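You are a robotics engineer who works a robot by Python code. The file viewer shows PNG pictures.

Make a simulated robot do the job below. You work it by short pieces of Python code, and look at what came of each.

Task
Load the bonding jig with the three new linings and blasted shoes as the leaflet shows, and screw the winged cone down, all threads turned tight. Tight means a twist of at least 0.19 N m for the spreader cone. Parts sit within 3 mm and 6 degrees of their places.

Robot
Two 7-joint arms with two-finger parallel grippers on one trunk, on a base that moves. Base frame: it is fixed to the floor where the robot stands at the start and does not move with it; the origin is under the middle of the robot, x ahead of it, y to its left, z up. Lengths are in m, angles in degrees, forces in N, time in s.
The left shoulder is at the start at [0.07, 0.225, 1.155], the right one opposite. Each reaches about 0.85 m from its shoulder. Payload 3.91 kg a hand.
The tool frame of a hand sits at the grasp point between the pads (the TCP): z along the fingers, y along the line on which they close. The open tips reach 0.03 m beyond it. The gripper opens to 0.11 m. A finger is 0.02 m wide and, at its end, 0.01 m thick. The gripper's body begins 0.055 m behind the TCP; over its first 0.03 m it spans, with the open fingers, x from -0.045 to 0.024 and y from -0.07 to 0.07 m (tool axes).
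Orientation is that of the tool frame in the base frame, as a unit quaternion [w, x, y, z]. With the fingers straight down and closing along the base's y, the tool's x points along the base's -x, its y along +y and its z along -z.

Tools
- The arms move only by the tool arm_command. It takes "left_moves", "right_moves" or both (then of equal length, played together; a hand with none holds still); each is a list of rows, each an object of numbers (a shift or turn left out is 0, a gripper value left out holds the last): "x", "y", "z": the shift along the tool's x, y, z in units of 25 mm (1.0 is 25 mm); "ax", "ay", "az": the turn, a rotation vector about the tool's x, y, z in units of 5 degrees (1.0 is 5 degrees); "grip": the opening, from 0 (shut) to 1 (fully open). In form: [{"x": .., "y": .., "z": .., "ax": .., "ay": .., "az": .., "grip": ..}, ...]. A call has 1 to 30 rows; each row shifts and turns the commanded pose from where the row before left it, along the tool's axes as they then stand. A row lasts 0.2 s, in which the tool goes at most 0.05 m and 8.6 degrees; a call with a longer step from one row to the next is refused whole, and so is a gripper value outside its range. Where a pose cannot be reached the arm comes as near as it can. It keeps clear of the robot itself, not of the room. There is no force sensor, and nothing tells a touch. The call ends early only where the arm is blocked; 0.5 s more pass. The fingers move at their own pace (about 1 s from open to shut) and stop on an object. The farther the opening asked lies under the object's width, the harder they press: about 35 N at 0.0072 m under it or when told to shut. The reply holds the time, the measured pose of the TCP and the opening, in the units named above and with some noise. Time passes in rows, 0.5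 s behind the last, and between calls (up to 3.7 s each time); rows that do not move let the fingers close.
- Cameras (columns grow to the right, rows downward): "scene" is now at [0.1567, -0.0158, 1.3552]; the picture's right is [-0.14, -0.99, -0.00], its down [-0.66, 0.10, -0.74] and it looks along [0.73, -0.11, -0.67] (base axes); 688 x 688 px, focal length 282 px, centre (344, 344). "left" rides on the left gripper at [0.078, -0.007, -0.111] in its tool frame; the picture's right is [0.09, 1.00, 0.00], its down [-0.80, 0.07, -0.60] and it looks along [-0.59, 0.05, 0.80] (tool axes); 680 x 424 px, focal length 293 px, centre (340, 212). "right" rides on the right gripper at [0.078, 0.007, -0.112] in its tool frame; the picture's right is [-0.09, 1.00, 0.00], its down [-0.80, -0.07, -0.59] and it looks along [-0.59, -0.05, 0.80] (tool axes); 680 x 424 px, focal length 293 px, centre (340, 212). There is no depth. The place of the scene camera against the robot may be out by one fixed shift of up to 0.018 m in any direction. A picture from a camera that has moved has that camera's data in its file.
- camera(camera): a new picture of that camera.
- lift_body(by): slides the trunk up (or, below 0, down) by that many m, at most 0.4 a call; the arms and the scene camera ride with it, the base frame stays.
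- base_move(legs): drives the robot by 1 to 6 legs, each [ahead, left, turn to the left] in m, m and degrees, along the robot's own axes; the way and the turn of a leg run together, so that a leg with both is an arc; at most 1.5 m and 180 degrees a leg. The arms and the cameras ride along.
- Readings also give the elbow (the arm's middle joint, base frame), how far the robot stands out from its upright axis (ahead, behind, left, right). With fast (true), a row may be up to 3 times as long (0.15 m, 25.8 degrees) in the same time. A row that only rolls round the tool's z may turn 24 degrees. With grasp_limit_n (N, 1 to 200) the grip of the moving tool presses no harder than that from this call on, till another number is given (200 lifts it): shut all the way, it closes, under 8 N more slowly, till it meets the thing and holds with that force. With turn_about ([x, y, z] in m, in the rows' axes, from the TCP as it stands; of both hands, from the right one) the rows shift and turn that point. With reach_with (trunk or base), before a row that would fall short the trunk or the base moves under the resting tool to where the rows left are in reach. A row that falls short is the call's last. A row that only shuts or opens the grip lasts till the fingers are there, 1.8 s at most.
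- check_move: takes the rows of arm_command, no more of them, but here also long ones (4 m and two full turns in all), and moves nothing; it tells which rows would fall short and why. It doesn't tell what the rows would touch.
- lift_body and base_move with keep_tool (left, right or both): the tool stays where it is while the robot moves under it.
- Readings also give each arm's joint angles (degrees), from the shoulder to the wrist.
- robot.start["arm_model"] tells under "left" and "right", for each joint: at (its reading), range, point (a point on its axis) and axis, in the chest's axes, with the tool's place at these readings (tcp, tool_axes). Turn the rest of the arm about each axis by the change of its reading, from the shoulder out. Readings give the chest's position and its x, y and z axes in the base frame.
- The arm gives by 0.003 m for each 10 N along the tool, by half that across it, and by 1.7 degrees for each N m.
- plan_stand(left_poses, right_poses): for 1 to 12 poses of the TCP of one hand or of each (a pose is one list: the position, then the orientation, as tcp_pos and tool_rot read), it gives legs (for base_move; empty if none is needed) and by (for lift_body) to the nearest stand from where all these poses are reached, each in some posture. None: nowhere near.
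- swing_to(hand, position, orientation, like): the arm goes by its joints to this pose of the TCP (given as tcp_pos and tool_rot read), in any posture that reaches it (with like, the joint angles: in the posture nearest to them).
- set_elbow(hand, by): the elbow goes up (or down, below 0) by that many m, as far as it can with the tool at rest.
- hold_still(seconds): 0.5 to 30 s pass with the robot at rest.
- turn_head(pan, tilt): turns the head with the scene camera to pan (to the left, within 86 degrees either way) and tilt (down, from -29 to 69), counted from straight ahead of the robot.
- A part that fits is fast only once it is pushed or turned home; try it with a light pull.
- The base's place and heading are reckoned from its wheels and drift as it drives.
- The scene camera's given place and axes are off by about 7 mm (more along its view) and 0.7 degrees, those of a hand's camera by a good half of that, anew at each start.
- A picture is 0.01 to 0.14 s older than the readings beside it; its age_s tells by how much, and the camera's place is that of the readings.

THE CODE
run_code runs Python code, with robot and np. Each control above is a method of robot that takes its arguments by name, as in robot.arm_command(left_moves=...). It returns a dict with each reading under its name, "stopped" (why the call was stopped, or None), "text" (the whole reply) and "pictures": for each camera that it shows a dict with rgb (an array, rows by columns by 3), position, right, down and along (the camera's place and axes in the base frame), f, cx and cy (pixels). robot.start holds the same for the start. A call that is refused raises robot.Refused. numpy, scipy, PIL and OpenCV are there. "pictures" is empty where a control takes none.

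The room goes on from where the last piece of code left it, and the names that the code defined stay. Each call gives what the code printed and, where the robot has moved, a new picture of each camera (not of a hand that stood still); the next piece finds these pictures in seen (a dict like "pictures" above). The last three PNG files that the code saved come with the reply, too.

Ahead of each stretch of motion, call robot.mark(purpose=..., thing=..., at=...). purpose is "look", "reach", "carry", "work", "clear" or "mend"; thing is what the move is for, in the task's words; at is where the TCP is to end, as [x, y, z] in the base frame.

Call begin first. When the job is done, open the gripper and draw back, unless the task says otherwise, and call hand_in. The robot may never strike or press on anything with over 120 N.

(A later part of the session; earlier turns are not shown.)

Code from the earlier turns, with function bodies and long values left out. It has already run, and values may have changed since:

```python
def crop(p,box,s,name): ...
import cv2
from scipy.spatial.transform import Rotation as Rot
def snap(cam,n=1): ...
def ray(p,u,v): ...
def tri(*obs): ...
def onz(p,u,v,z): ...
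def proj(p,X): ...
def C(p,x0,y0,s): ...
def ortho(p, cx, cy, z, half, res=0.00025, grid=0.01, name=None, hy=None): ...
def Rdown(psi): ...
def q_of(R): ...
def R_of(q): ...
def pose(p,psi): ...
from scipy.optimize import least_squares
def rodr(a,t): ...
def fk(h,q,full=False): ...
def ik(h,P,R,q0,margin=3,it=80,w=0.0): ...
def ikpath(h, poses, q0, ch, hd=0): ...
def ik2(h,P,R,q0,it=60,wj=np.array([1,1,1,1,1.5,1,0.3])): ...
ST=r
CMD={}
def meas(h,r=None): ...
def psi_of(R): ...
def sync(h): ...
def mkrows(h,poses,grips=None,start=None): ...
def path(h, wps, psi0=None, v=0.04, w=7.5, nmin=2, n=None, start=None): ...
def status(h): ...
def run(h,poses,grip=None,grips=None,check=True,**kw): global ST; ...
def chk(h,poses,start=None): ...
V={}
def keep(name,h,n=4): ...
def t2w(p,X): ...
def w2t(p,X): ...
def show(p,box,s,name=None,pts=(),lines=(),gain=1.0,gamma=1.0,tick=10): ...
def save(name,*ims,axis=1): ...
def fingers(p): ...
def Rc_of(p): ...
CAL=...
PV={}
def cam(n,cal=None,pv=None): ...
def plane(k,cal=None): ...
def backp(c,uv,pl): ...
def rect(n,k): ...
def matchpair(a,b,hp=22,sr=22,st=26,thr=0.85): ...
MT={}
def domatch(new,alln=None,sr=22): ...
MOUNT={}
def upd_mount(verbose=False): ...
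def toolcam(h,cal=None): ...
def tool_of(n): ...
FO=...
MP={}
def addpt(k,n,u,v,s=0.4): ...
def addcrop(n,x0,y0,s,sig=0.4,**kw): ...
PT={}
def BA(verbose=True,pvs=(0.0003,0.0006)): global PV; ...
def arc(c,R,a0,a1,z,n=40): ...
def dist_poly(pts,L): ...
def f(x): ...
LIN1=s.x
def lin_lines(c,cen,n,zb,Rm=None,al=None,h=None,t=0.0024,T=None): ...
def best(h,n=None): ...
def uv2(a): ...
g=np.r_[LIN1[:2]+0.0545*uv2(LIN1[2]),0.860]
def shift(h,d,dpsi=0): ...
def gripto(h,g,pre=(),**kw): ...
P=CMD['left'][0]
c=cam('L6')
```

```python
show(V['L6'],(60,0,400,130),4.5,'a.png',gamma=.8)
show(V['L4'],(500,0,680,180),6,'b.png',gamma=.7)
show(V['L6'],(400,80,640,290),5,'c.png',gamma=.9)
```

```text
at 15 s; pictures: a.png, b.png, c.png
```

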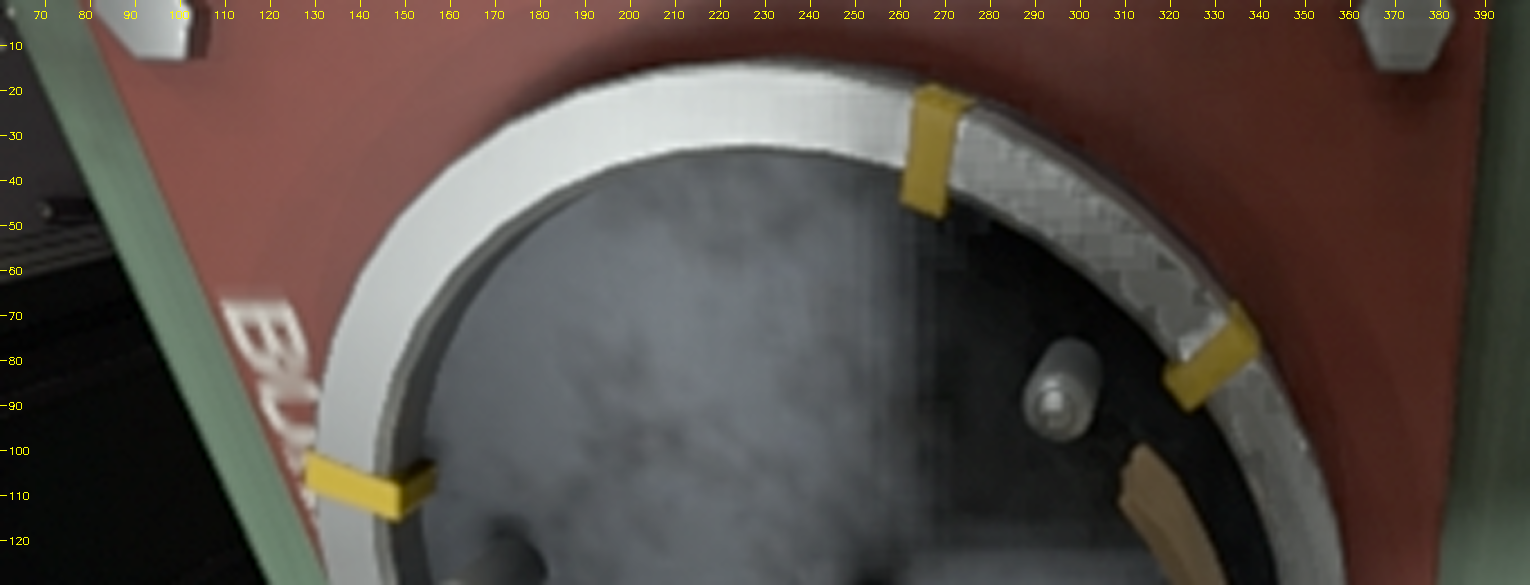

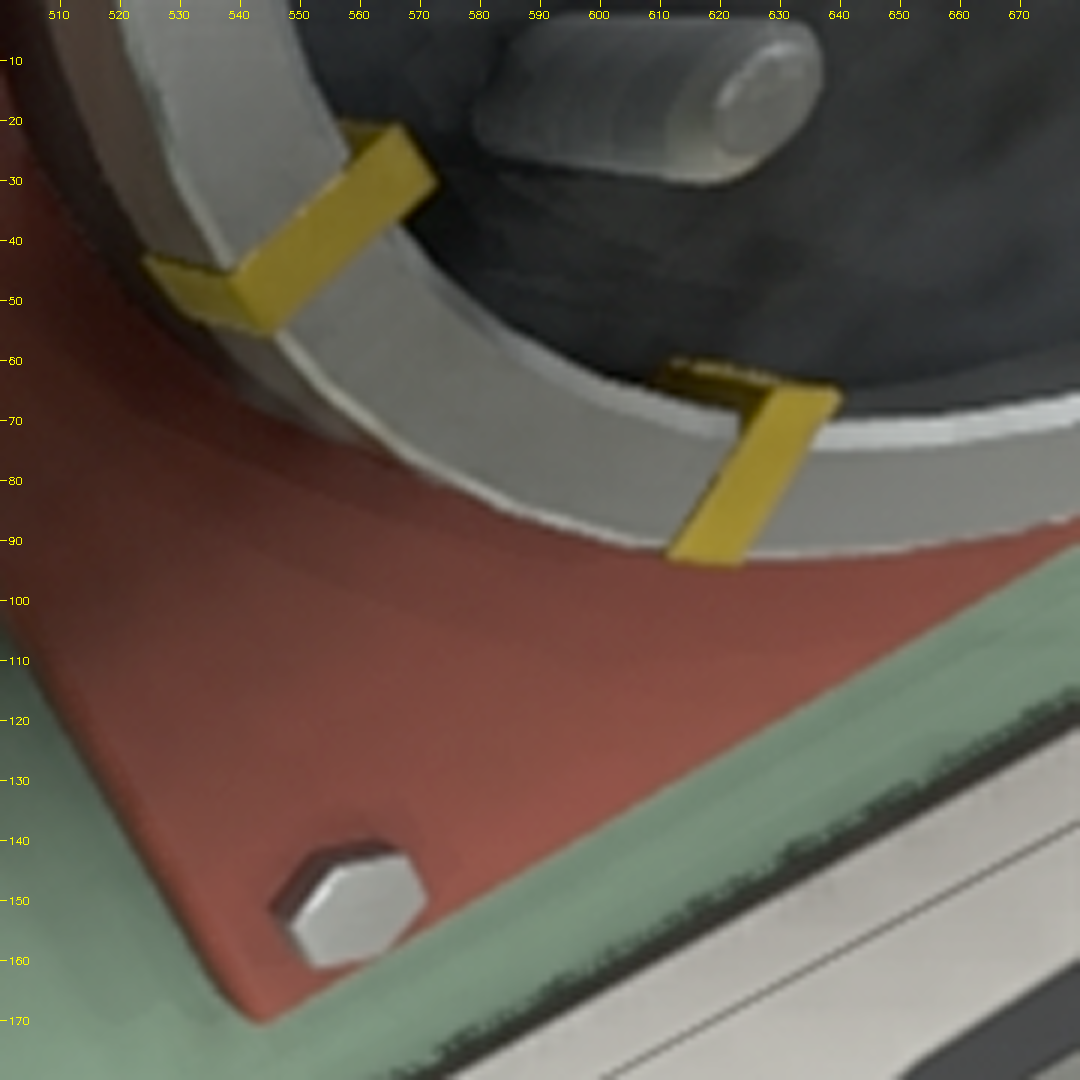

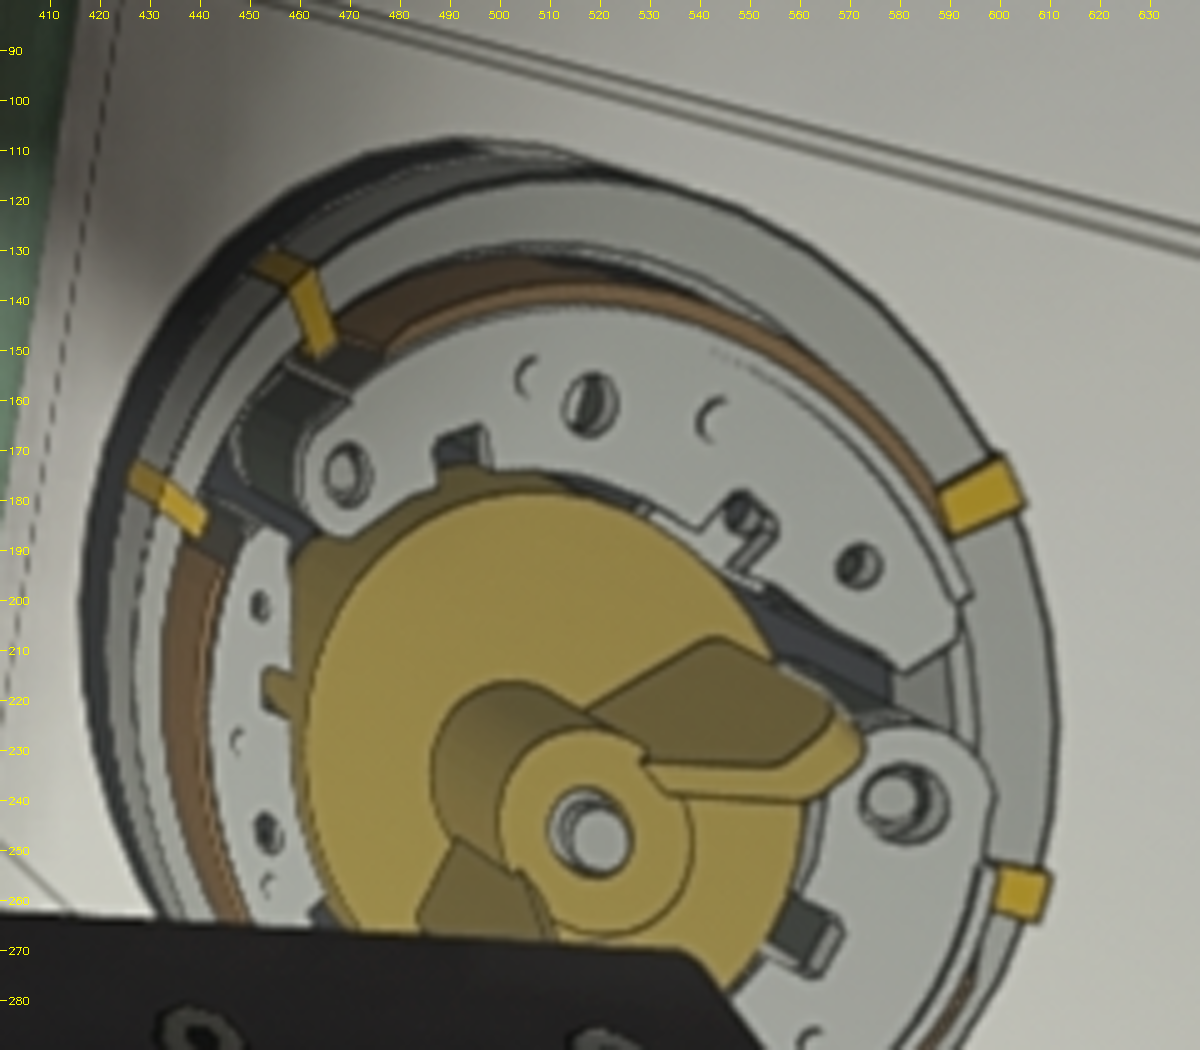

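```python
JN=['x','y','phi','beta','ws','ri','ro','zs','zf','rp','dp','zp','zst']
CAL['jig']=np.array([.518,.2045,np.radians(4.5),np.radians(43),.004,.0545,.0657,.848,.840,.046,np.radians(52.5),.854,.875])
def jpt(ft,j=None):
    J=dict(zip(JN,CAL['jig'] if j is None else j))
    if ft[0]=='stud':return np.array([J['x'],J['y'],J['zst'] if ft[1] else J['zf']])
    if ft[0]=='pin':
        a=J['phi']+ft[1]*2*np.pi/3+J['dp'];return np.array([J['x']+J['rp']*np.cos(a),J['y']+J['rp']*np.sin(a),J['zp'] if ft[2] else J['zf']])
    k,s=dict(y6=(0,1),y1=(0,-1),y5=(1,-1),y4=(1,1),y3=(2,-1),y2=(2,1))[ft[0]]
    a=J['phi']+k*2*np.pi/3+s*J['beta'];r=dict(i=J['ri'],o=J['ro'],m=(J['ri']+J['ro'])/2)[ft[1]];t=ft[2]*J['ws']/2
    return np.array([J['x']+r*np.cos(a)-t*np.sin(a),J['y']+r*np.sin(a)+t*np.cos(a),J['zs'] if ft[3] else J['zf']])
JO={}
def addj(n,x0,y0,s,L,sig=0.4):
    for e in L: JO.setdefault(n,[]).append((e[:-2],x0+e[-2]/s,y0+e[-1]/s,sig))
addj('L5',500,0,6,[('y2','i',1,1,434,242),('y2','i',-1,1,393,187),('y2','o',1,1,268,393),('y2','o',-1,1,227,336),('y2','o',-1,0,143,311),('y1','i',1,1,838,453),('y1','i',-1,1,772,437),('y1','o',-1,1,660,611),('y1','o',1,1,733,618),('y1','i',-1,0,672,412),('stud',1,757,165)])
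addj('L4',500,0,6,[('y2','i',1,1,440,182),('y2','i',-1,1,401,122),('y2','o',1,1,274,336),('y2','o',-1,1,232,277),('y2','o',-1,0,143,258),('y1','i',1,1,844,396),('y1','i',-1,1,778,383),('y1','o',-1,1,666,560),('y1','o',1,1,740,567),('y1','i',-1,0,673,360),('stud',1,762,103)])
addj('L6',60,0,4.5,[('y6','i',1,1,1164,371),('y6','i',-1,1,1191,412),('y5','i',1,1,901,202),('y5','i',-1,1,942,218),('y4','i',-1,1,402,483),('y4','i',1,1,400,522),('y4','o',-1,1,308,451),('y4','o',1,1,305,488),('y4','i',-1,0,437,459),('y4','i',1,0,435,497)])
addj('L6',150,50,5,[('y3','i',-1,1,66,559),('y3','i',1,1,80,588),('y3','i',-1,0,97,529),('y3','i',1,0,112,556),('y2','i',-1,1,604,852),('y2','i',1,1,635,851),('y2','o',-1,1,622,912),('y2','o',1,1,653,910),('stud',1,431,599),('pin',0,1,720,202),('pin',1,1,56,431),('pin',2,1,649,818)])
addj('L3',420,0,5,[('y1','o',-1,1,591,124),('y1','o',1,1,642,120)])
addcrop('L5',500,0,6,bfr=(358,947));addcrop('L4',500,0,6,bfr=(359,910));addcrop('L6',150,50,5,bnr=(154,857))
for k,ft in dict(stud=('stud',1),pinFL=('pin',0,1),pinN=('pin',1,1),pinR=('pin',2,1),**{y:(y,'m',0,1) for y in ['y1','y2','y3','y4','y5','y6']}).items():
    for n,(u,v,s) in MP.pop(k).items(): JO.setdefault(n,[]).append((ft,u,v,s))
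    PT.pop(k,None)
FO+=[('left',.0204,1,-1,314.7,156.6),('left',.0204,1,1,357.2,159.8)][:0]
def BA(verbose=True,pvs=(0.0006,0.001),only=None):
    global PV
    names=[n for n in V if any(n in k[:2] for k in MT) or any(n in o for o in MP.values()) or n in JO]
    pts=[k for k,o in MP.items() if len(o)>=2]
    for k in pts:
        if k not in PT: PT[k]=tri(*[(cam(n),o[0],o[1]) for n,o in MP[k].items()])[0]
    keys=list(CAL);sz=[len(CAL[k]) for k in keys];nc=sum(sz)
    def unpack(x):
        cal=dict(zip(keys,np.split(x[:nc],np.cumsum(sz)[:-1])));pv=dict(zip(names,x[nc:nc+6*len(names)].reshape(-1,6)));pt=dict(zip(pts,x[nc+6*len(names):].reshape(-1,3)));return cal,pv,pt
    def res(x,parts=False):
        cal,pv,pt=unpack(x);cs={n:cam(n,cal,pv) for n in names};o={};pls={k:plane(k,cal) for k in 'TF'}
        for (a,b,k),m in MT.items():
            pl=pls[k];d=backp(cs[a],m[:,:2],pl)-backp(cs[b],m[:,2:4],pl)
            o[(a,b,k)]=((d@np.array(pl[1:]).T)/(m[:,4:5]*0.35*np.sqrt(max(1,len(m)/20)))).ravel()
        for k in pts:
            for n,(u,v,s) in MP[k].items(): o[(k,n,'P')]=(proj(cs[n],pt[k])-[u,v])/s
        for n,L in JO.items():
            o[('jig',n,'J')]=((proj(cs[n],np.array([jpt(e[0],cal['jig']) for e in L]))-np.array([e[1:3] for e in L]))/np.array([e[3] for e in L])[:,None]).ravel()
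        g,hx,tz=cal['fing'];tc={h:toolcam(h,cal) for h in MOUNT}
        o['fing']=np.concatenate([(proj(tc[h],[sx*hx,sy*(w/2+g),tz])-[u,v])/0.4 for h,w,sx,sy,u,v in FO])
        pr=[cal[h]/np.r_[[.004]*3,[.007]*3] for h in MOUNT]+[cal['scene']/np.r_[[.012]*3,[.012]*3],cal['drift']/.005,(cal['fing']-[.001,.01,.03])/[.001,.0005,.0003]]
        o['prior']=np.concatenate(pr)
        for n in names:
            m=np.zeros(6);sg=np.r_[[pvs[0]]*3,[pvs[1]]*3];p=V[n]
            if 'tcp' in p:
                m[:3]=(p['tcp'][0]+p['tcp'][1]@MOUNT[p['cam']][0]-p['position'])/2
            o[(n,'pv','V')]=(pv[n]-m)/sg
        return o if parts else np.concatenate(list(o.values()))
    x0=np.concatenate([CAL[k] for k in keys]+[PV.get(n,np.zeros(6)) for n in names]+[PT[k] for k in pts])
    o=res(x0,True);N=sum(len(v) for v in o.values());Sp=np.zeros((N,len(x0)),bool);i=0
    for k,v in o.items():
        Sp[i:i+len(v),:nc]=True
        if isinstance(k,tuple):
            for t in k[:2]:
                if t in names:j=nc+6*names.index(t);Sp[i:i+len(v),j:j+6]=True
                if t in pts:j=nc+6*len(names)+3*pts.index(t);Sp[i:i+len(v),j:j+3]=True
        i+=len(v)
    from scipy.optimize._numdiff import approx_derivative,group_columns
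    from scipy.sparse import csr_matrix
    Sp=csr_matrix(Sp);grp=group_columns(Sp);x=x0
    for it in range(5):
        r=res(x)
        if it in(0,3):J=approx_derivative(res,x,method='2-point',abs_step=1e-6,f0=r,sparsity=(Sp,grp)).toarray()
        w=1/(1+(r/(2.5 if it>1 else 12))**2);H=J.T@(J*w[:,None]);x=x-np.linalg.solve(H,J.T@(w*r))
    cal,pv,pt=unpack(x);PV.update(pv);CAL.update(cal);PT.update(pt);sd=unpack(np.sqrt(np.diag(np.linalg.inv(H))))
    if verbose:
        for k in keys:print(k,(CAL[k]*1000).round(1),'+-',(sd[0][k]*1000).round(1))
        o=res(x,True);print('rms',np.sqrt(np.mean(res(x)**2)),'fing',o['fing'].round(1))
        print('bad',{k:round(float(np.sqrt(np.mean(v**2))),1) for k,v in o.items() if np.sqrt(np.mean(v**2))>1.4})
        for n in names:
            if verbose>1:print(n,(PV[n]*1000).round(1))
upd_mount();domatch(['L4','L5','L6'],sr=8);BA(2)
def jig_lines(c,RW=.0566,RC=.0582):
    J=dict(zip(JN,CAL['jig']));C0=(J['x'],J['y']);L=[]
    for y in ['y1','y2','y3','y4','y5','y6']:L.append(proj(c,np.array([jpt((y,a,b,1)) for a,b in [('i',1),('o',1),('o',-1),('i',-1),('i',1)]])))
    g=(0,255,0)
    L+=[(proj(c,arc(C0,RW,0,360,J['zf'],120)),g),(proj(c,arc(C0,RW,0,360,J['zs']-.0017,120)),g),(proj(c,arc(C0,RC,0,360,J['zs']-.0002,120)),g)]
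    for k in range(3):
        p=jpt(('pin',k,1));L+=[(proj(c,arc(p,.0035,0,360,J['zf'])),g),(proj(c,arc(p,.0035,0,360,J['zp']-.002)),g),(proj(c,arc(p,.002,0,360,J['zp'])),g)]
    L+=[(proj(c,arc(C0,.005,0,360,J['zf'])),g),(proj(c,arc(C0,.004,0,360,J['zst'])),g)]
    return L
show(V['L6'],(120,10,370,240),5,'a.png',gamma=.6,lines=jig_lines(cam('L6')))
show(V['L5'],(500,0,680,130),6,'b.png',gamma=.6,lines=jig_lines(cam('L5')))
```

```text
left [2.5 0.1 2.1 2.3 0.8 1.5] +- [0.2 0.3 0.5 1.  0.8 0.8]
right [ 1.4 -1.4  6.2 -2.8  5.4 -4.2] +- [0.2 0.3 0.6 1.3 1.1 1. ]
scene [-0.5  7.4  1.5  9.9  5.7 -3.3] +- [0.8 0.9 0.8 1.2 1.2 1. ]
drift [-3.2  0.1  4.3] +- [0.5 0.5 0.8]
zt [818.5] +- [0.6]
leaf [622.9 168.3 523.2] +- [0.4 1.4 1.8]
fing [ 0.9  9.6 30. ] +- [0.1 0.1 0.3]
jig [517.8 205.6  81.9 746.8   4.8  55.7  66.3 846.9 837.9  46.2 924.7 853.5 874. ] +- [0.1 0.2 1.1 0.7 0.1 0.1 0.1 0.5 0.5 0.1 2.5 0.5 0.6]
rms 22.35047014982823 fing [-0.5 -0.7 -0.1  0.6  0.1 -1.  -0.9 -0.2  0.1  0.9  0.5 -1.  -1.3  1.4 -0.2  0.4  0.2 -0.8  0.7 -0.6 -1.2  1.4]
bad {('L4', 'L5', 'T'): 3.9, ('bfr', 'L4', 'P'): 1.7, ('jig', 'L5', 'J'): 206.5, ('jig', 'L4', 'J'): 217.1}
L2 [-0.4  0.9 -0.9 -0.1  0.7 -0.7]
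L3 [-0.4  0.4 -0.8  0.  -0.1  0.7]
S0 [-0.  -0.1 -0.  -0.2 -0.1  0.1]
L0 [-0.   0.4  0.6  0.4 -0.3 -0.1]
R0 [-0.9  0.1 -0.5 -0.3  0.3  0.4]
S1 [-0.   0.1 -0.   0.2  0.1 -0.2]
L1 [-1.   0.7 -0.5  0.9  1.5 -1.2]
R1 [ 0.6  0.7  0.3  0.5 -0.2  0.1]
L4 [0.2 0.  0.3 0.  0.  0. ]
L5 [ 0.3 -0.2 -0.2  0.   0.   0. ]
L6 [ 0.2 -0.   1.   0.   0.   0. ]
at 15 s; pictures: a.png, b.png
```

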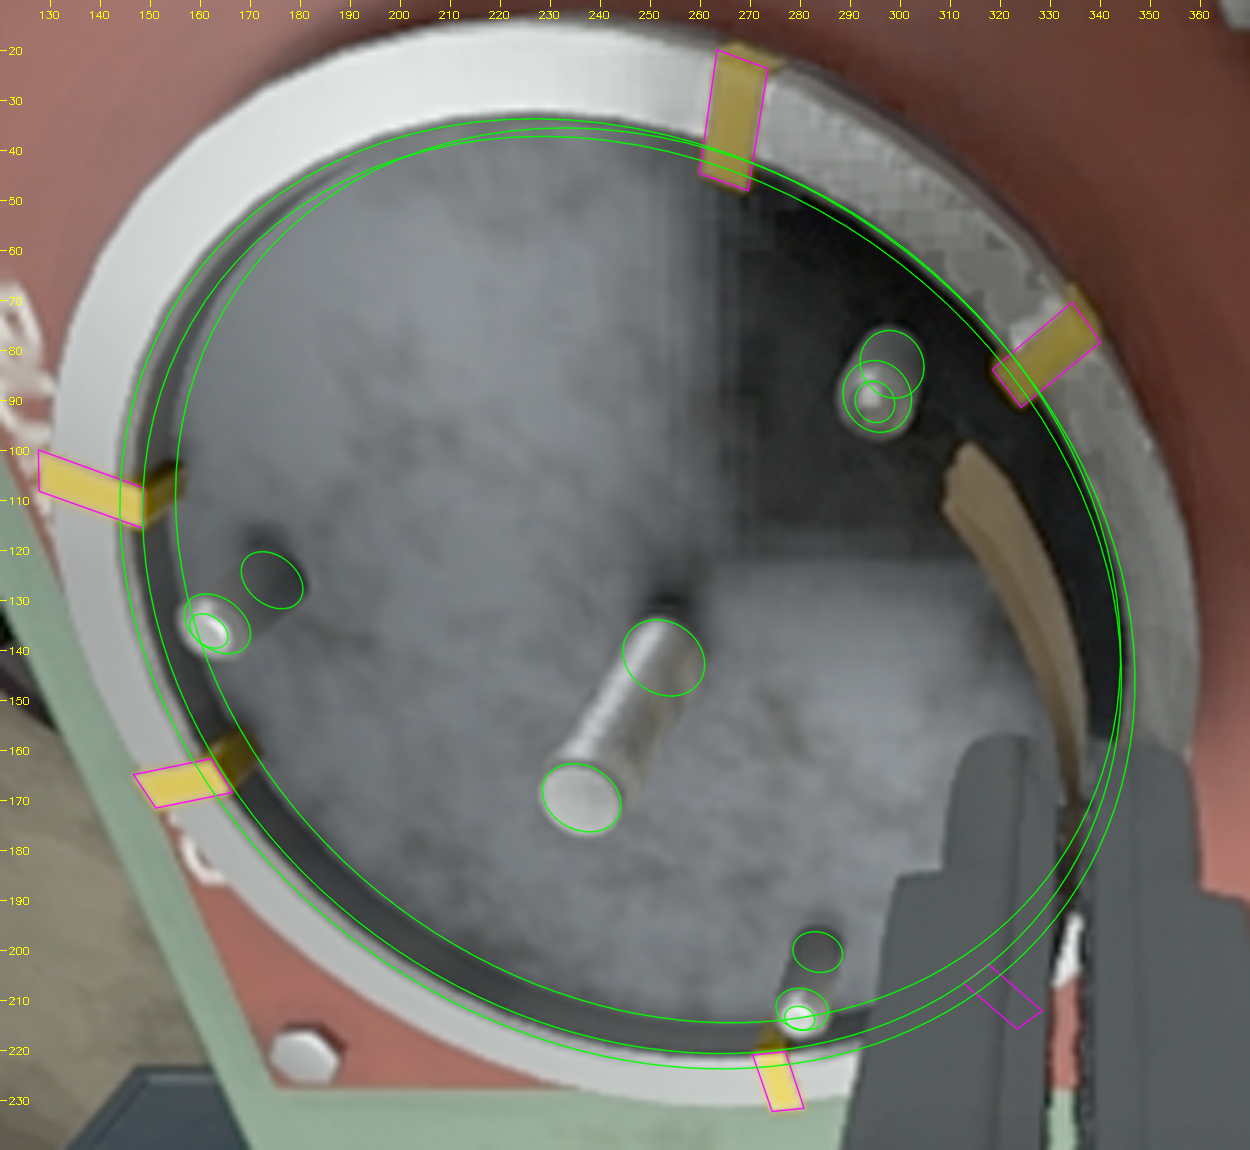

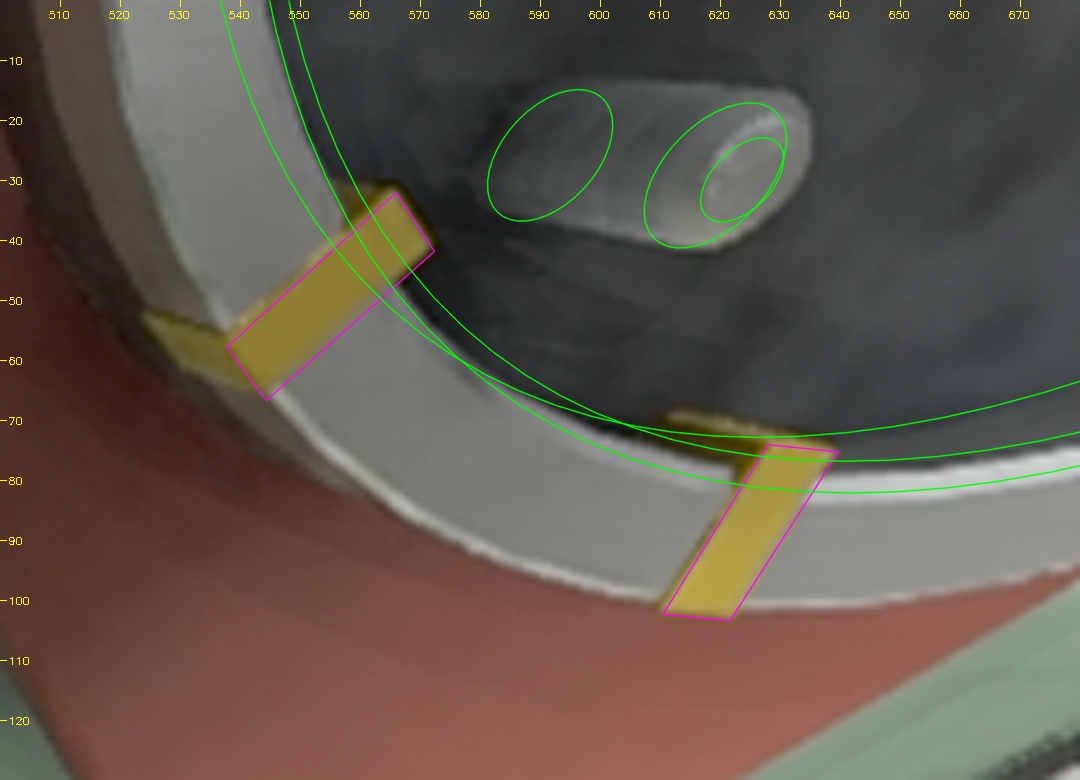

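```python
for n in ['L4','L5']: JO[n]=[((('pin',2,1),)+e[1:] if e[0][0]=='stud' else e) for e in JO[n]]
MT.pop(('L4','L5','T'),None)
BA(2)
J=dict(zip(JN,CAL['jig']));print({k:round(float(np.degrees(J[k])),2) for k in ['phi','beta','dp']})
def jig_lines(c,RW=.0574,RC=.0588,rp=.0038):
    J=dict(zip(JN,CAL['jig']));C0=(J['x'],J['y']);L=[]
    for y in ['y1','y2','y3','y4','y5','y6']:L.append(proj(c,np.array([jpt((y,a,b,1)) for a,b in [('i',1),('o',1),('o',-1),('i',-1),('i',1)]])))
    g=(0,255,0)
    L+=[(proj(c,arc(C0,RW,0,360,J['zf'],120)),g),(proj(c,arc(C0,RW,0,360,J['zs']-.0017,120)),g),(proj(c,arc(C0,RC,0,360,J['zs']-.0002,120)),g)]
    for k in range(3):
        p=jpt(('pin',k,1));L+=[(proj(c,arc(p,rp,0,360,J['zf'])),g),(proj(c,arc(p,rp,0,360,J['zp']-.0015)),g),(proj(c,arc(p,.0024,0,360,J['zp'])),g)]
    L+=[(proj(c,arc(C0,.005,0,360,J['zf'])),g),(proj(c,arc(C0,.004,0,360,J['zst'])),g)]
    return L
show(V['L6'],(120,10,370,240),5,'a.png',gamma=.6,lines=jig_lines(cam('L6')))
show(V['L5'],(500,0,680,130),6,'b.png',gamma=.6,lines=jig_lines(cam('L5')))
save('c.png',show(V['L5'],(295,90,355,200),10,gamma=.6,tick=5),show(V['L6'],(295,90,355,200),10,gamma=.6,tick=5))
```

```text
left [2.5 0.1 2.1 2.4 0.7 1.5] +- [0.2 0.3 0.5 1.  0.8 0.8]
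right [ 1.4 -1.3  6.2 -2.8  5.4 -4.2] +- [0.2 0.3 0.6 1.3 1.1 0.9]
scene [-0.6  7.4  1.6  9.9  5.8 -3.3] +- [0.8 0.9 0.8 1.2 1.2 1. ]
drift [-3.1  0.2  4.3] +- [0.5 0.5 0.8]
zt [818.6] +- [0.6]
leaf [622.8 168.2 523.3] +- [0.4 1.4 1.8]
fing [ 0.9  9.6 30. ] +- [0.1 0.1 0.3]
jig [517.8 205.6  81.9 747.    4.8  55.7  66.3 846.9 837.9  46.1 926.9 854.  874.1] +- [0.1 0.2 1.1 0.7 0.1 0.1 0.1 0.5 0.5 0.1 2.3 0.5 0.6]
rms 0.37013750315041216 fing [-0.5 -0.7 -0.2  0.6  0.1 -1.  -0.8 -0.2  0.2  0.9  0.5 -1.  -1.3  1.4 -0.2  0.4  0.2 -0.8  0.7 -0.6 -1.2  1.3]
bad {('bfr', 'L4', 'P'): 1.7, ('jig', 'L5', 'J'): 2.8, ('jig', 'L4', 'J'): 2.6}
L2 [-0.3  0.9 -0.8 -0.1  0.8 -0.7]
L3 [-0.4  0.5 -0.8  0.  -0.1  0.7]
S0 [-0.  -0.1  0.  -0.2 -0.1  0.1]
L0 [-0.   0.4  0.6  0.5 -0.2 -0.1]
R0 [-0.8  0.2 -0.5 -0.3  0.3  0.4]
S1 [-0.   0.1 -0.   0.2  0.1 -0.1]
L1 [-1.   0.7 -0.5  0.9  1.5 -1.2]
R1 [ 0.6  0.9  0.3  0.5 -0.2  0.1]
L4 [0.2 0.  0.3 0.  0.  0. ]
L5 [ 0.3 -0.2 -0.2  0.   0.   0. ]
L6 [ 0.2 -0.   1.   0.   0.   0. ]
{'phi': 4.69, 'beta': 42.8, 'dp': 53.11}
at 15 s; pictures: a.png, b.png, c.png
```

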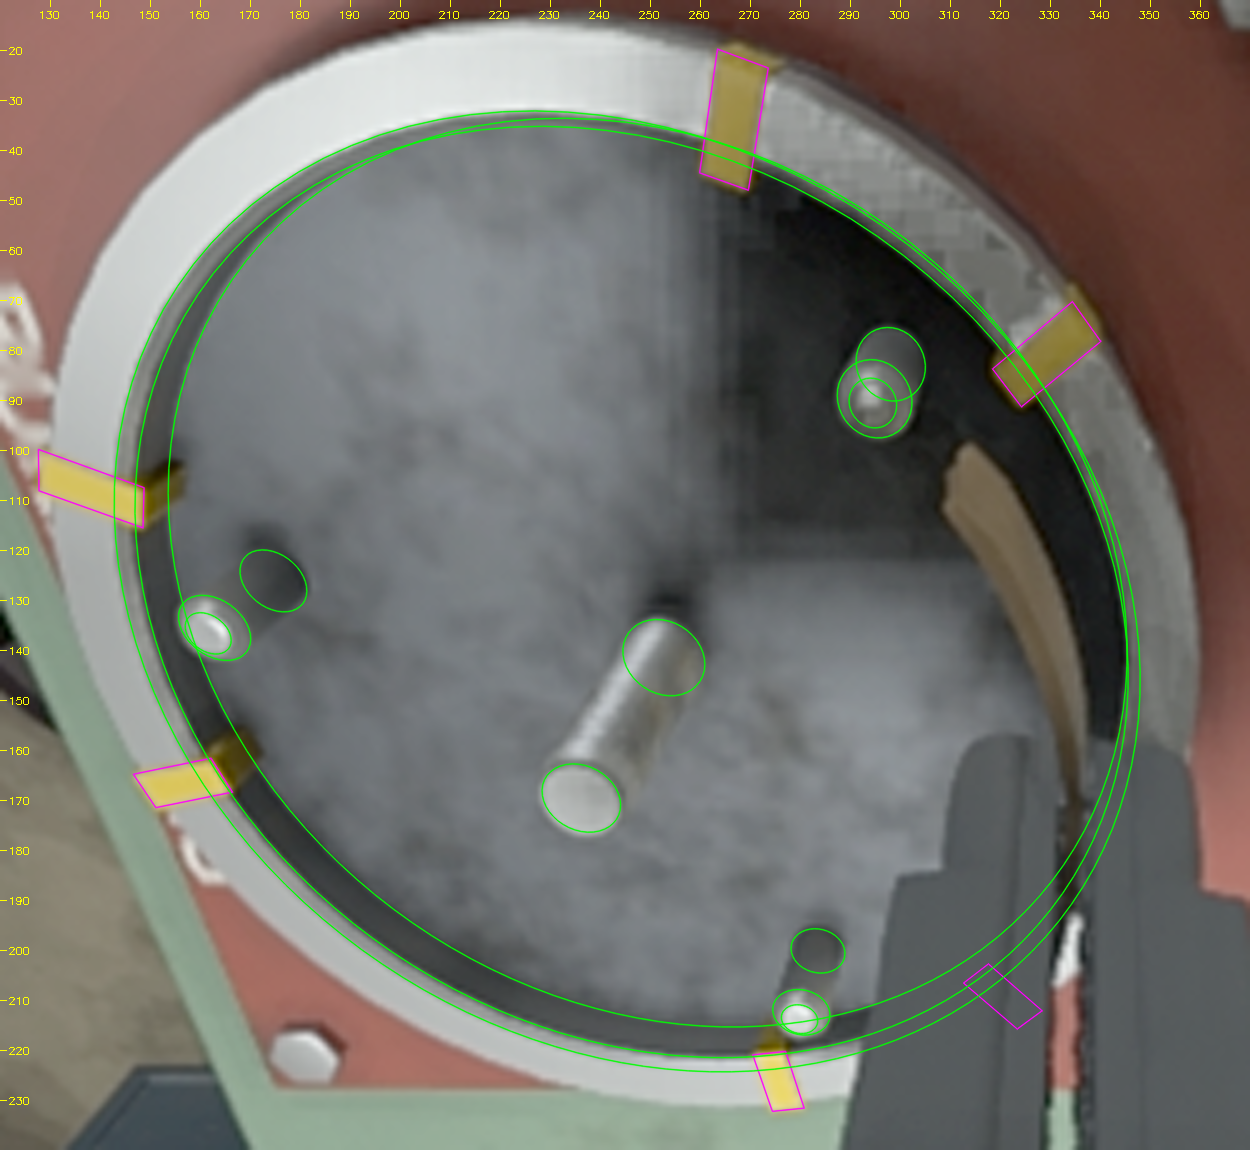

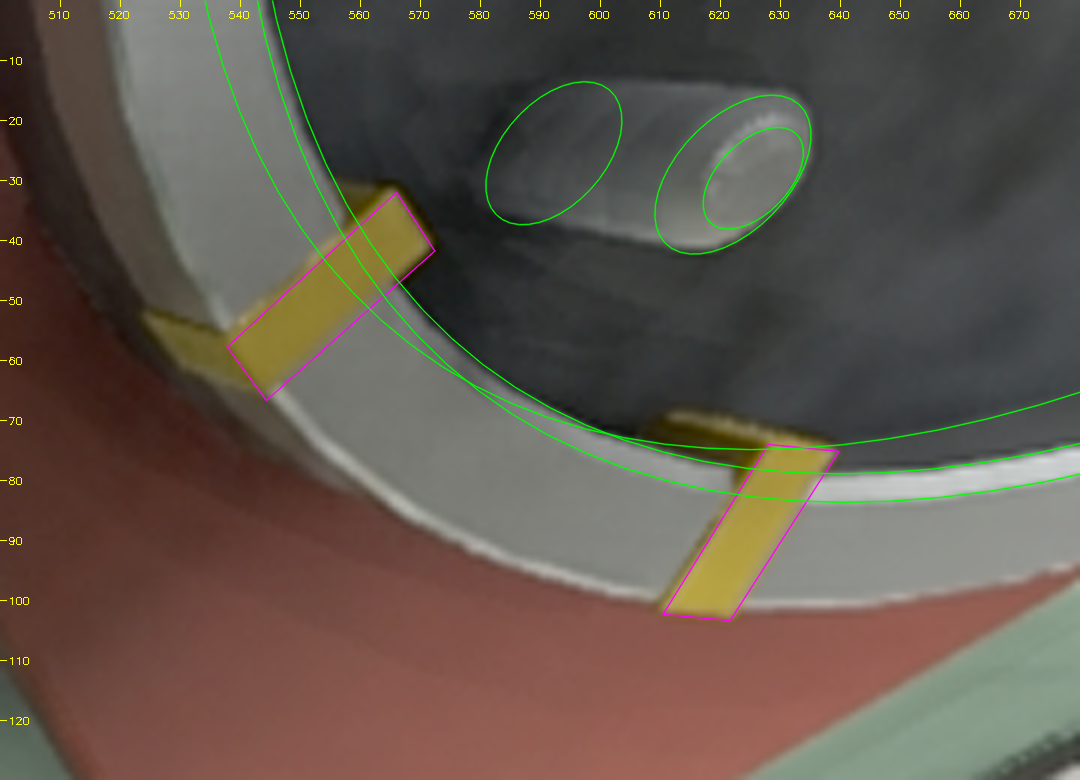

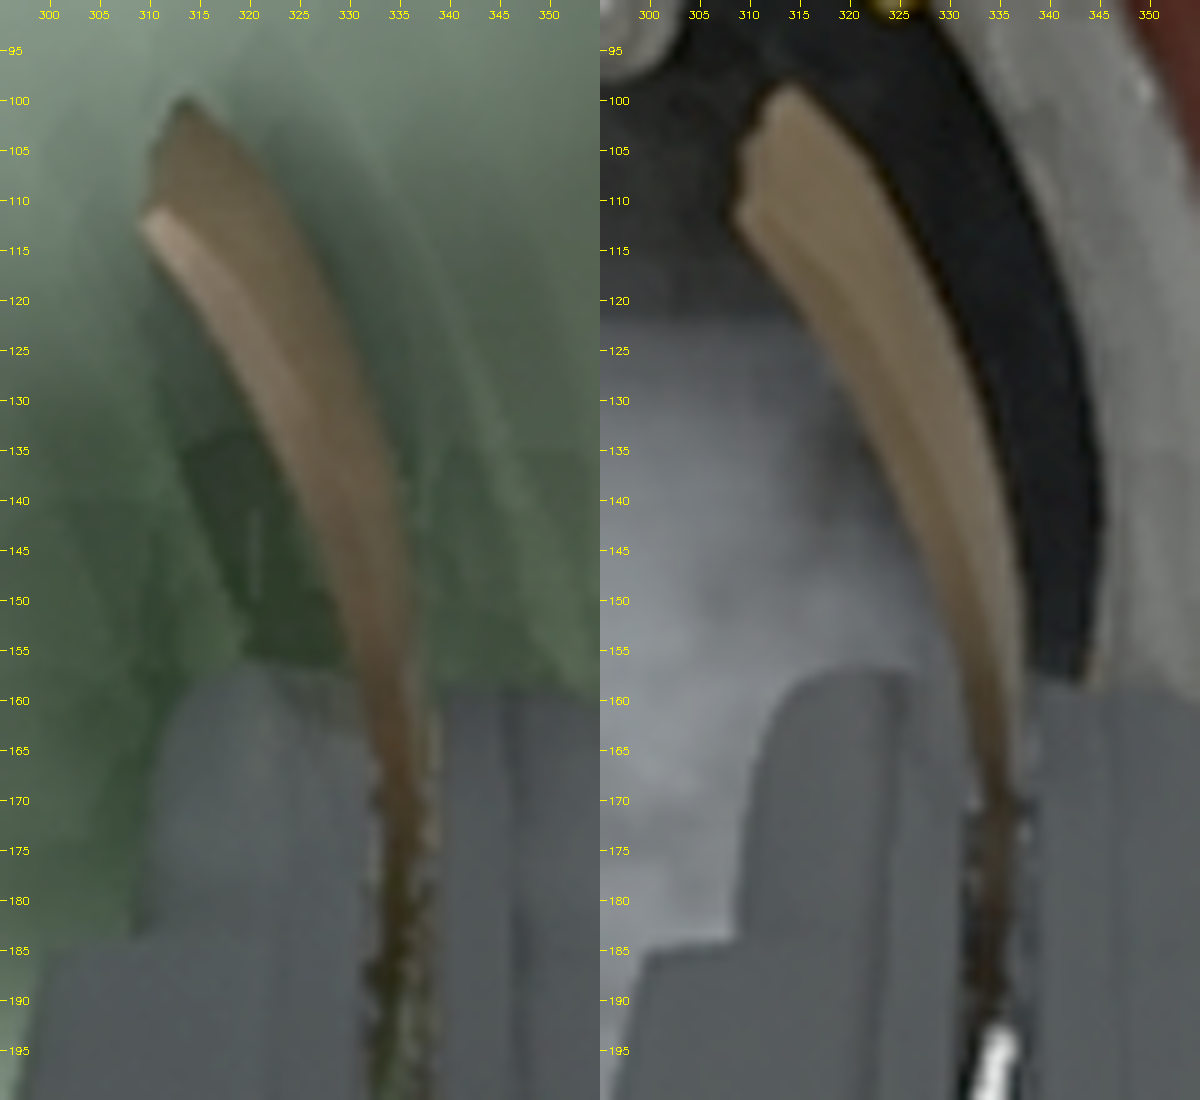

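```python
def keep(name,h,n=4):
    p=snap(h,n);p['cam']=h;p['name']=name
    if h!='scene': p['tcp']=meas(h);p['w']=ST[h+'_width'];p['cmd']=CMD[h]
    V[name]=p;return p
for n,p in V.items():p['name']=n
BA(2)
J=dict(zip(JN,CAL['jig']));print({k:round(float(np.degrees(J[k])),2) for k in ['phi','beta','dp']})
for n in ['L4','L5','L6']:print(n,tool_of(n)[0],psi_of(tool_of(n)[1]),V[n]['tcp'][0])
# in-hand frame H: x = tool x, y = -tool y, z up
H2T=lambda X:np.asarray(X)*[1,-1,-1]
LRM,LAL,LH=0.0558,38.4,0.0184
def fit_lin_hand(h,endtop,inner,outer,sgn,zb0):
    tc=toolcam(h)   # sgn=+1: psi=n+90
    def T(x): return lambda X:H2T((np.asarray(X)-[0,0,-.026])@rodr([0,1,0],x[4]).T+[0,0,-.026])
    def f(x):
        cen=x[:2];n=x[2];zb=x[3];t=T(x);e=n+sgn*LAL
        r=list(proj(tc,t(arc(cen,LRM,e,0,zb+LH,1)))[0]-endtop)
        r+=list(dist_poly(np.array(inner),proj(tc,t(arc(cen,LRM-.0012,n,n+sgn*45,zb+LH)))))
        r+=list(dist_poly(np.array(outer),proj(tc,t(arc(cen,LRM+.0012,n,n+sgn*45,zb)))))
        r+=[(zb-zb0)/.001,x[4]/.01,cen[0]/.002,(abs(cen[1])-(LRM-.0005))/.001]
        return np.array(r)
    s=least_squares(f,[0,sgn*.055,-sgn*90,zb0,0],x_scale=[.001,.001,1,.001,.01]);print(s.x,s.fun.round(1));return s.x,T(s.x)
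hx,hT=fit_lin_hand('left',(309.8,110.6),[(315,120),(320.3,130),(325,140),(329,150),(331.7,160)],[(320,104.7),(327,115),(331.6,125),(335,135),(337.2,145),(337.7,153)],1,-0.0403)
show(V['L6'],(295,90,355,200),10,'a.png',gamma=.6,tick=5,lines=lin_lines(toolcam('left'),hx[:2],hx[2],hx[3],T=hT))
```

```text
left [ 2.5 -0.   2.4  1.6  0.2  3.4] +- [0.2 0.3 0.7 1.1 1.  1. ]
right [ 1.5 -1.4  6.3 -3.2  4.6 -3. ] +- [0.2 0.3 0.6 1.4 1.3 1.1]
scene [-0.5  7.5  2.  10.4  6.8 -2. ] +- [0.8 0.9 0.9 1.3 1.4 1.1]
drift [-3.1 -0.   4.2] +- [0.6 0.5 0.8]
zt [818.7] +- [0.7]
leaf [623.1 166.8 523. ] +- [0.7 1.7 1.8]
fing [ 0.8  9.6 30. ] +- [0.2 0.1 0.3]
jig [518.2 204.8  78.  747.1   4.8  55.8  66.3 847.4 838.4  46.1 926.9 854.3 874.8] +- [0.4 0.3 1.5 0.7 0.1 0.1 0.1 0.7 0.8 0.1 2.2 0.7 0.8]
rms 0.2618843361336906 fing [-0.2 -0.5 -0.1  0.3  0.3 -1.3 -0.8  0.3  0.6  0.4  0.7 -0.5 -0.8  0.9 -0.2  0.8  0.4 -0.6  0.6 -0.9 -1.2  1. ]
bad {('jig', 'L5', 'J'): 1.5}
L2 [-0.1  0.3 -0.7 -0.   0.  -0.3]
L3 [-0.2  0.  -0.8 -0.2 -0.3  0.8]
S0 [-0.   0.1 -0.  -0.  -0.1  0.2]
L0 [ 0.   0.1  0.7  0.1 -0.5  0.1]
R0 [-0.9  0.2 -0.5 -0.2  0.5  0.3]
S1 [ 0.  -0.1 -0.  -0.   0.  -0.2]
L1 [-0.8 -0.2 -0.4  0.3  1.2 -1. ]
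R1 [ 0.5  0.3  0.4  0.5 -0.3 -0.1]
L4 [ 0.1 -0.4 -0.1 -0.2 -0.1  1.5]
L5 [ 0.8 -0.5  0.1 -0.5  0.2  0.1]
L6 [ 0.6 -0.4  1.3 -0.   0.  -0.5]
{'phi': 4.47, 'beta': 42.81, 'dp': 53.11}
L4 [0.547  0.0436 0.86  ] 141.94879091772225 [0.5471 0.0443 0.8605]
L5 [0.544  0.0447 0.8596] 141.87030699481429 [0.5437 0.0447 0.8591]
L6 [0.5693 0.2093 0.902 ] 95.02518058832278 [0.569  0.2095 0.9027]
[ -0.001    0.0551 -86.9031  -0.0402  -0.0012] [ 0.5 -0.4  0.6 -0.1 -0.3 -0.1  0.  -0.5  0.3  0.4  0.4  0.3 -0.3  0.1 -0.1 -0.5 -0.2]
at 15 s; pictures: a.png
```

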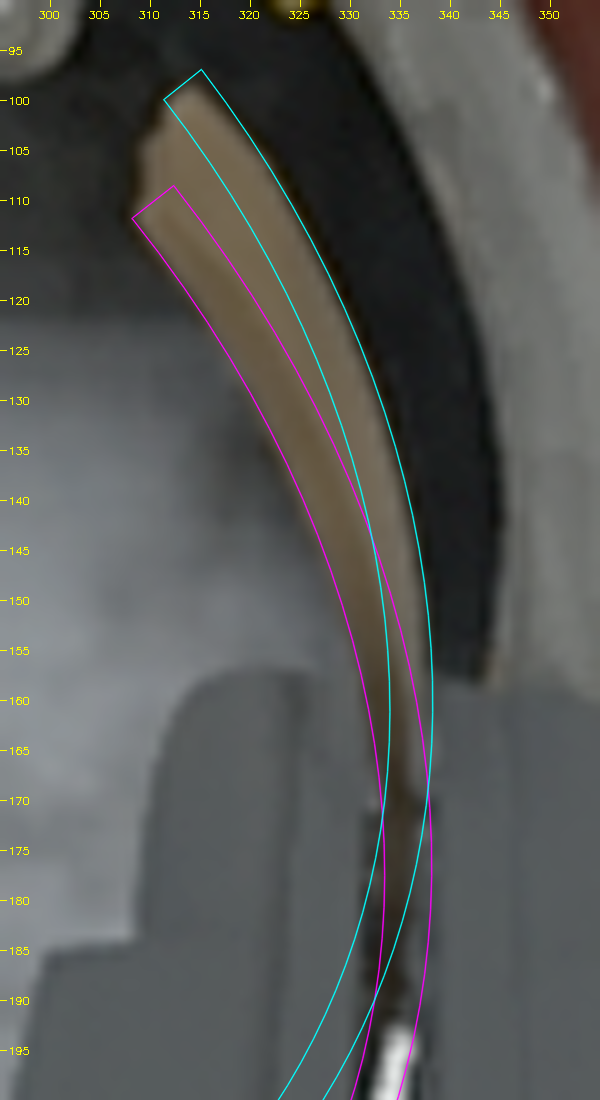

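```python
from scipy.ndimage import map_coordinates
def samp(ch,uv): return map_coordinates(ch,[uv[...,1]-.5,uv[...,0]-.5],order=1,mode='nearest')
def jig_edges(c,RO=.0660,dz=-.0006):
    J=dict(zip(JN,CAL['jig']));E=[]   # point, outward direction, kind
    for y,(k,s) in dict(y6=(0,1),y1=(0,-1),y5=(1,-1),y4=(1,1),y3=(2,-1),y2=(2,1)).items():
        a=J['phi']+k*2*np.pi/3+s*J['beta'];er=np.array([np.cos(a),np.sin(a),0]);et=np.array([-np.sin(a),np.cos(a),0]);C0=np.array([J['x'],J['y'],J['zs']])
        for sd in(-1,1):
            for r in np.linspace(.0605,.0645,4):E.append((C0+r*er+sd*J['ws']/2*et,sd*et,er,'y'))
        for r,d in((J['ri'],-1),(J['ro'],1)):
            X=C0+r*er
            if (c['position']-X)@er*d<-0.01:
                for t in(-.001,0,.001):E.append((X+t*et,d*er,et,'y'))
    for a in np.radians(np.arange(0,360,4)):
        if min(abs((np.degrees(a-J['phi']-s*J['beta'])+60)%120-60) for s in(-1,1))<5:continue
        er=np.array([np.cos(a),np.sin(a),0]);X=np.array([J['x'],J['y'],J['zs']+dz])+RO*er
        if (c['position']-X)@er<-0.012:E.append((X,er,np.array([-er[1],er[0],0]),'r'))
    return E
def track(n,verbose=True,name=None,sr0=6):
    p=V[n];im=cv2.GaussianBlur(p['rgb'].astype(np.float32),(0,0),0.6);sm=im.sum(2)+30
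    CH=dict(y=(im[...,0]+im[...,1]-2*im[...,2]),r=-(im[...,0]-im[...,1]));NM=dict(y=CH['y']/sm,r=CH['r']/sm)
    m0=np.zeros(6)
    if 'tcp' in p:m0[:3]=(p['tcp'][0]+p['tcp'][1]@MOUNT[p['cam']][0]-p['position'])/2
    x=PV.get(n,m0).copy()
    for sr in(sr0,3,2.5):
        c=cam(n,pv={n:x});O=[]
        for X,nd,td,k in jig_edges(c):
            u=proj(c,X);t=proj(c,X+td*1e-4)-u;t/=np.linalg.norm(t);nn=np.array([-t[1],t[0]])
            if nn@(proj(c,X+nd*1e-4)-u)<0:nn=-nn
            if not(8<u[0]<672 and 6<u[1]<245):continue
            ss=np.arange(-sr,sr+.01,.25);g=samp(CH[k],u+np.outer(ss-.7,nn))-samp(CH[k],u+np.outer(ss+.7,nn));i=g.argmax()
            if i in(0,len(ss)-1):continue
            s=ss[i]+.25*.5*(g[i-1]-g[i+1])/(g[i-1]-2*g[i]+g[i+1]-1e-9);q=u+s*nn
            a,b=samp(NM[k],np.array([q-1.8*nn,q+1.8*nn]))
            if k=='y' and not(a>.25 and b<.17):continue
            if k=='r' and not(b<-.10 and a>-.06):continue
            O.append((X,nn,q,k))
        if len(O)<8: print(n,'too few edges',len(O));return
        X=np.array([o[0] for o in O]);NN=np.array([o[1] for o in O]);Q=np.array([o[2] for o in O]);isr=np.array([o[3]=='r' for o in O])
        def f(z):
            return np.r_[(((proj(cam(n,pv={n:z[:6]}),X)-Q)*NN).sum(1)+z[6]*isr)/.5,(z[:6]-m0)/np.r_[[.0007]*3,[.001]*3],z[6]/.3]
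        s=least_squares(f,np.r_[x,0],x_scale=[.001]*6+[1],loss='soft_l1');x=s.x[:6]
    PV[n]=x;r=s.fun[:len(O)]*.5
    if verbose:print(n,'edges',len(O),isr.sum(),'rms %.2f'%np.sqrt(np.mean(r**2)),'ring bias %.2f'%s.x[6],'pv',(x*1000).round(1),'tool',tool_of(n)[0],'psi %.2f'%psi_of(tool_of(n)[1]))
    return Q
PVb=dict(PV)
for n in ['L2','L5','L6']:
    print((PV[n]*1000).round(1));Q=track(n)
PV.update(PVb)
show(V['L6'],(120,10,370,240),5,'a.png',gamma=.6,pts=Q)
```

```text
[-0.1  0.3 -0.7 -0.   0.  -0.3]
L2 edges 105 51 rms 0.31 ring bias 0.23 pv [-0.2  0.1 -0.5  0.3 -0.1 -0.3] tool [0.5098 0.1754 1.0009] psi 163.13
[ 0.8 -0.5  0.1 -0.5  0.2  0.1]
L5 edges 21 5 rms 0.21 ring bias -0.06 pv [ 0.8 -0.3 -0.   0.  -0.2 -0.2] tool [0.544  0.0449 0.8596] psi 141.86
[ 0.6 -0.4  1.3 -0.   0.  -0.5]
L6 edges 78 25 rms 0.27 ring bias -0.04 pv [ 0.7 -0.3  1.3 -0.1 -0.1 -1.4] tool [0.5694 0.2094 0.902 ] psi 94.97
at 15 s; pictures: a.png
```

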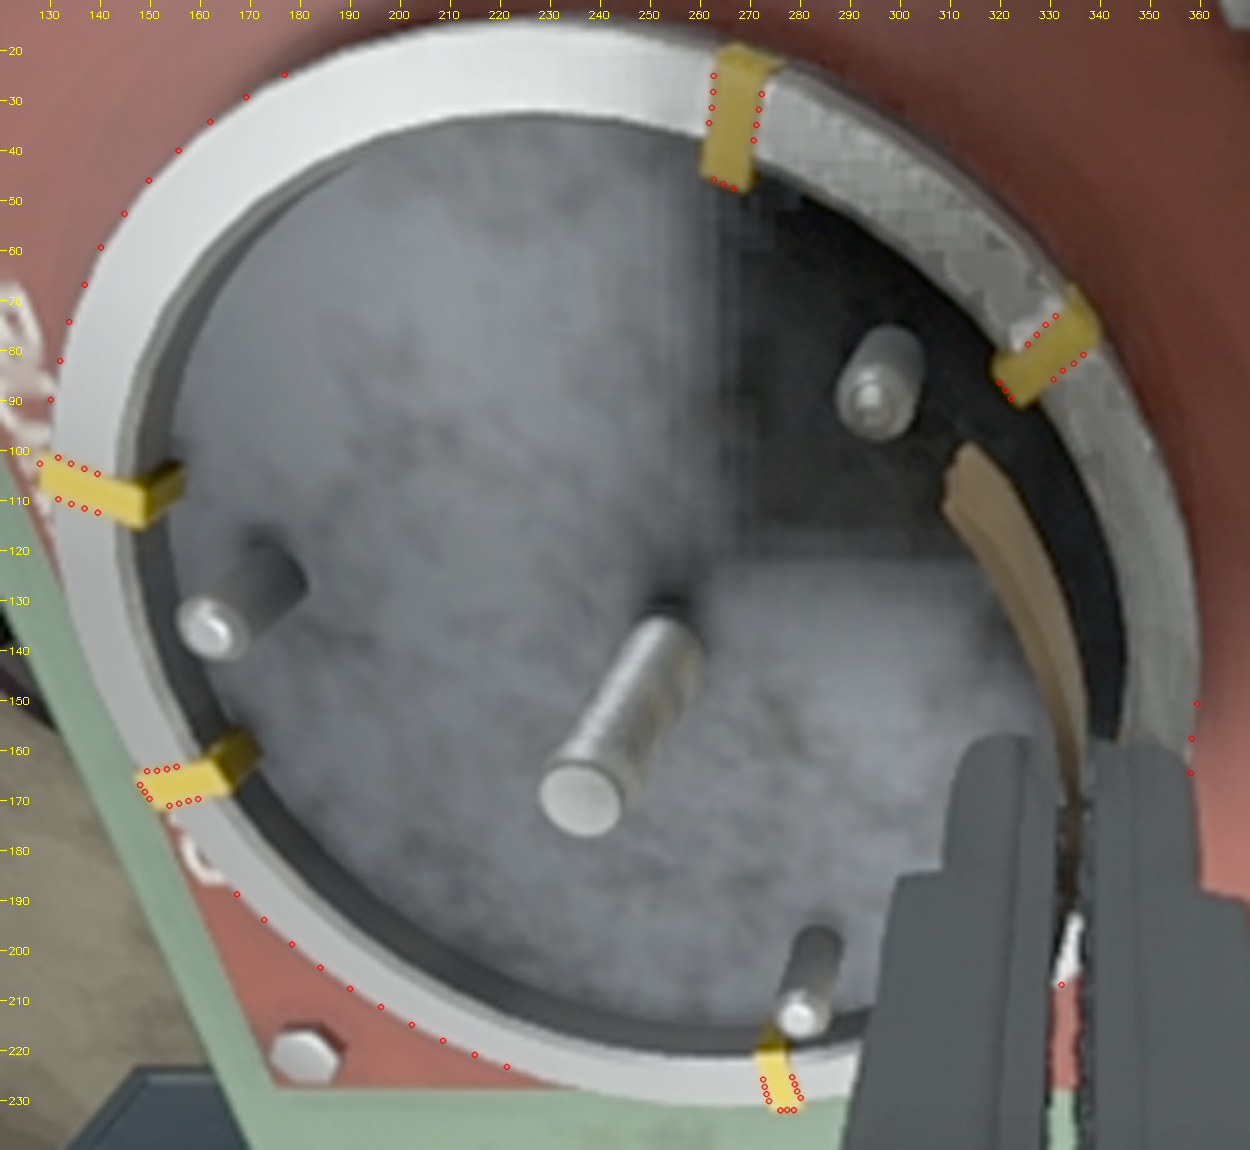

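```python
def JJ(): return dict(zip(JN,CAL['jig']))
def lin_target(k,hx,inw=0,up=0):
    J=JJ();th=np.degrees(J['phi'])+120*k;psi=th-hx[2]
    Z=rodr([0,0,1],np.radians(psi))[:2,:2]
    return np.r_[np.array([J['x'],J['y']])-inw*uv2(th)-Z@hx[:2],J['zf']-hx[3]+up],psi
def lin_state(n,hx,hT,k):
    P,R=tool_of(n);J=JJ();th=np.degrees(J['phi'])+120*k
    A=hT(arc(hx[:2],LRM,hx[2]-LAL,hx[2]+LAL,hx[3],3))@R.T+P;D=A[:,:2]-[J['x'],J['y']]
    print('lining bottom: r',(np.linalg.norm(D,axis=1)*1000).round(1),'ang',((np.degrees(np.arctan2(D[:,1],D[:,0]))-th+180)%360-180).round(1),'above floor',((A[:,2]-J['zf'])*1000).round(1))
P,R=tool_of('L6');CMD['left']=(P,R)
g,ps=lin_target(0,hx,.002,.002);print(g,ps)
run('left',path('left',[(g+[0,0,.012],ps),(g,ps)],v=0.008))
keep('L7','left');track('L7');lin_state('L7',hx,hT,0)
show(V['L7'],(220,40,400,230),6,'a.png',gamma=.6,lines=lin_lines(toolcam('left'),hx[:2],hx[2],hx[3],T=hT)+jig_lines(cam('L7')))
```

```text
[0.5712 0.207  0.8806] 91.37075691017075
left pos [0.5738 0.2073 0.8797] psi 91.30 err mm [ 2.6  0.3 -0.9] rot err [-0.16  0.16 -0.07] w 0.0022 q [99.2, 16.2, -129.3, 101.4, -52.3, 1.9, 71.6] t 16.1
L7 edges 65 21 rms 0.32 ring bias -0.23 pv [ 0.2  1.  -0.2  0.3  0.3 -1. ] tool [0.5716 0.2065 0.8805] psi 91.21
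lining bottom: r [54.8 54.1 54.2] ang [-40.1  -0.7  38.9] above floor [2.  1.9 1.8]
at 16 s; pictures: scene, left, a.png
```

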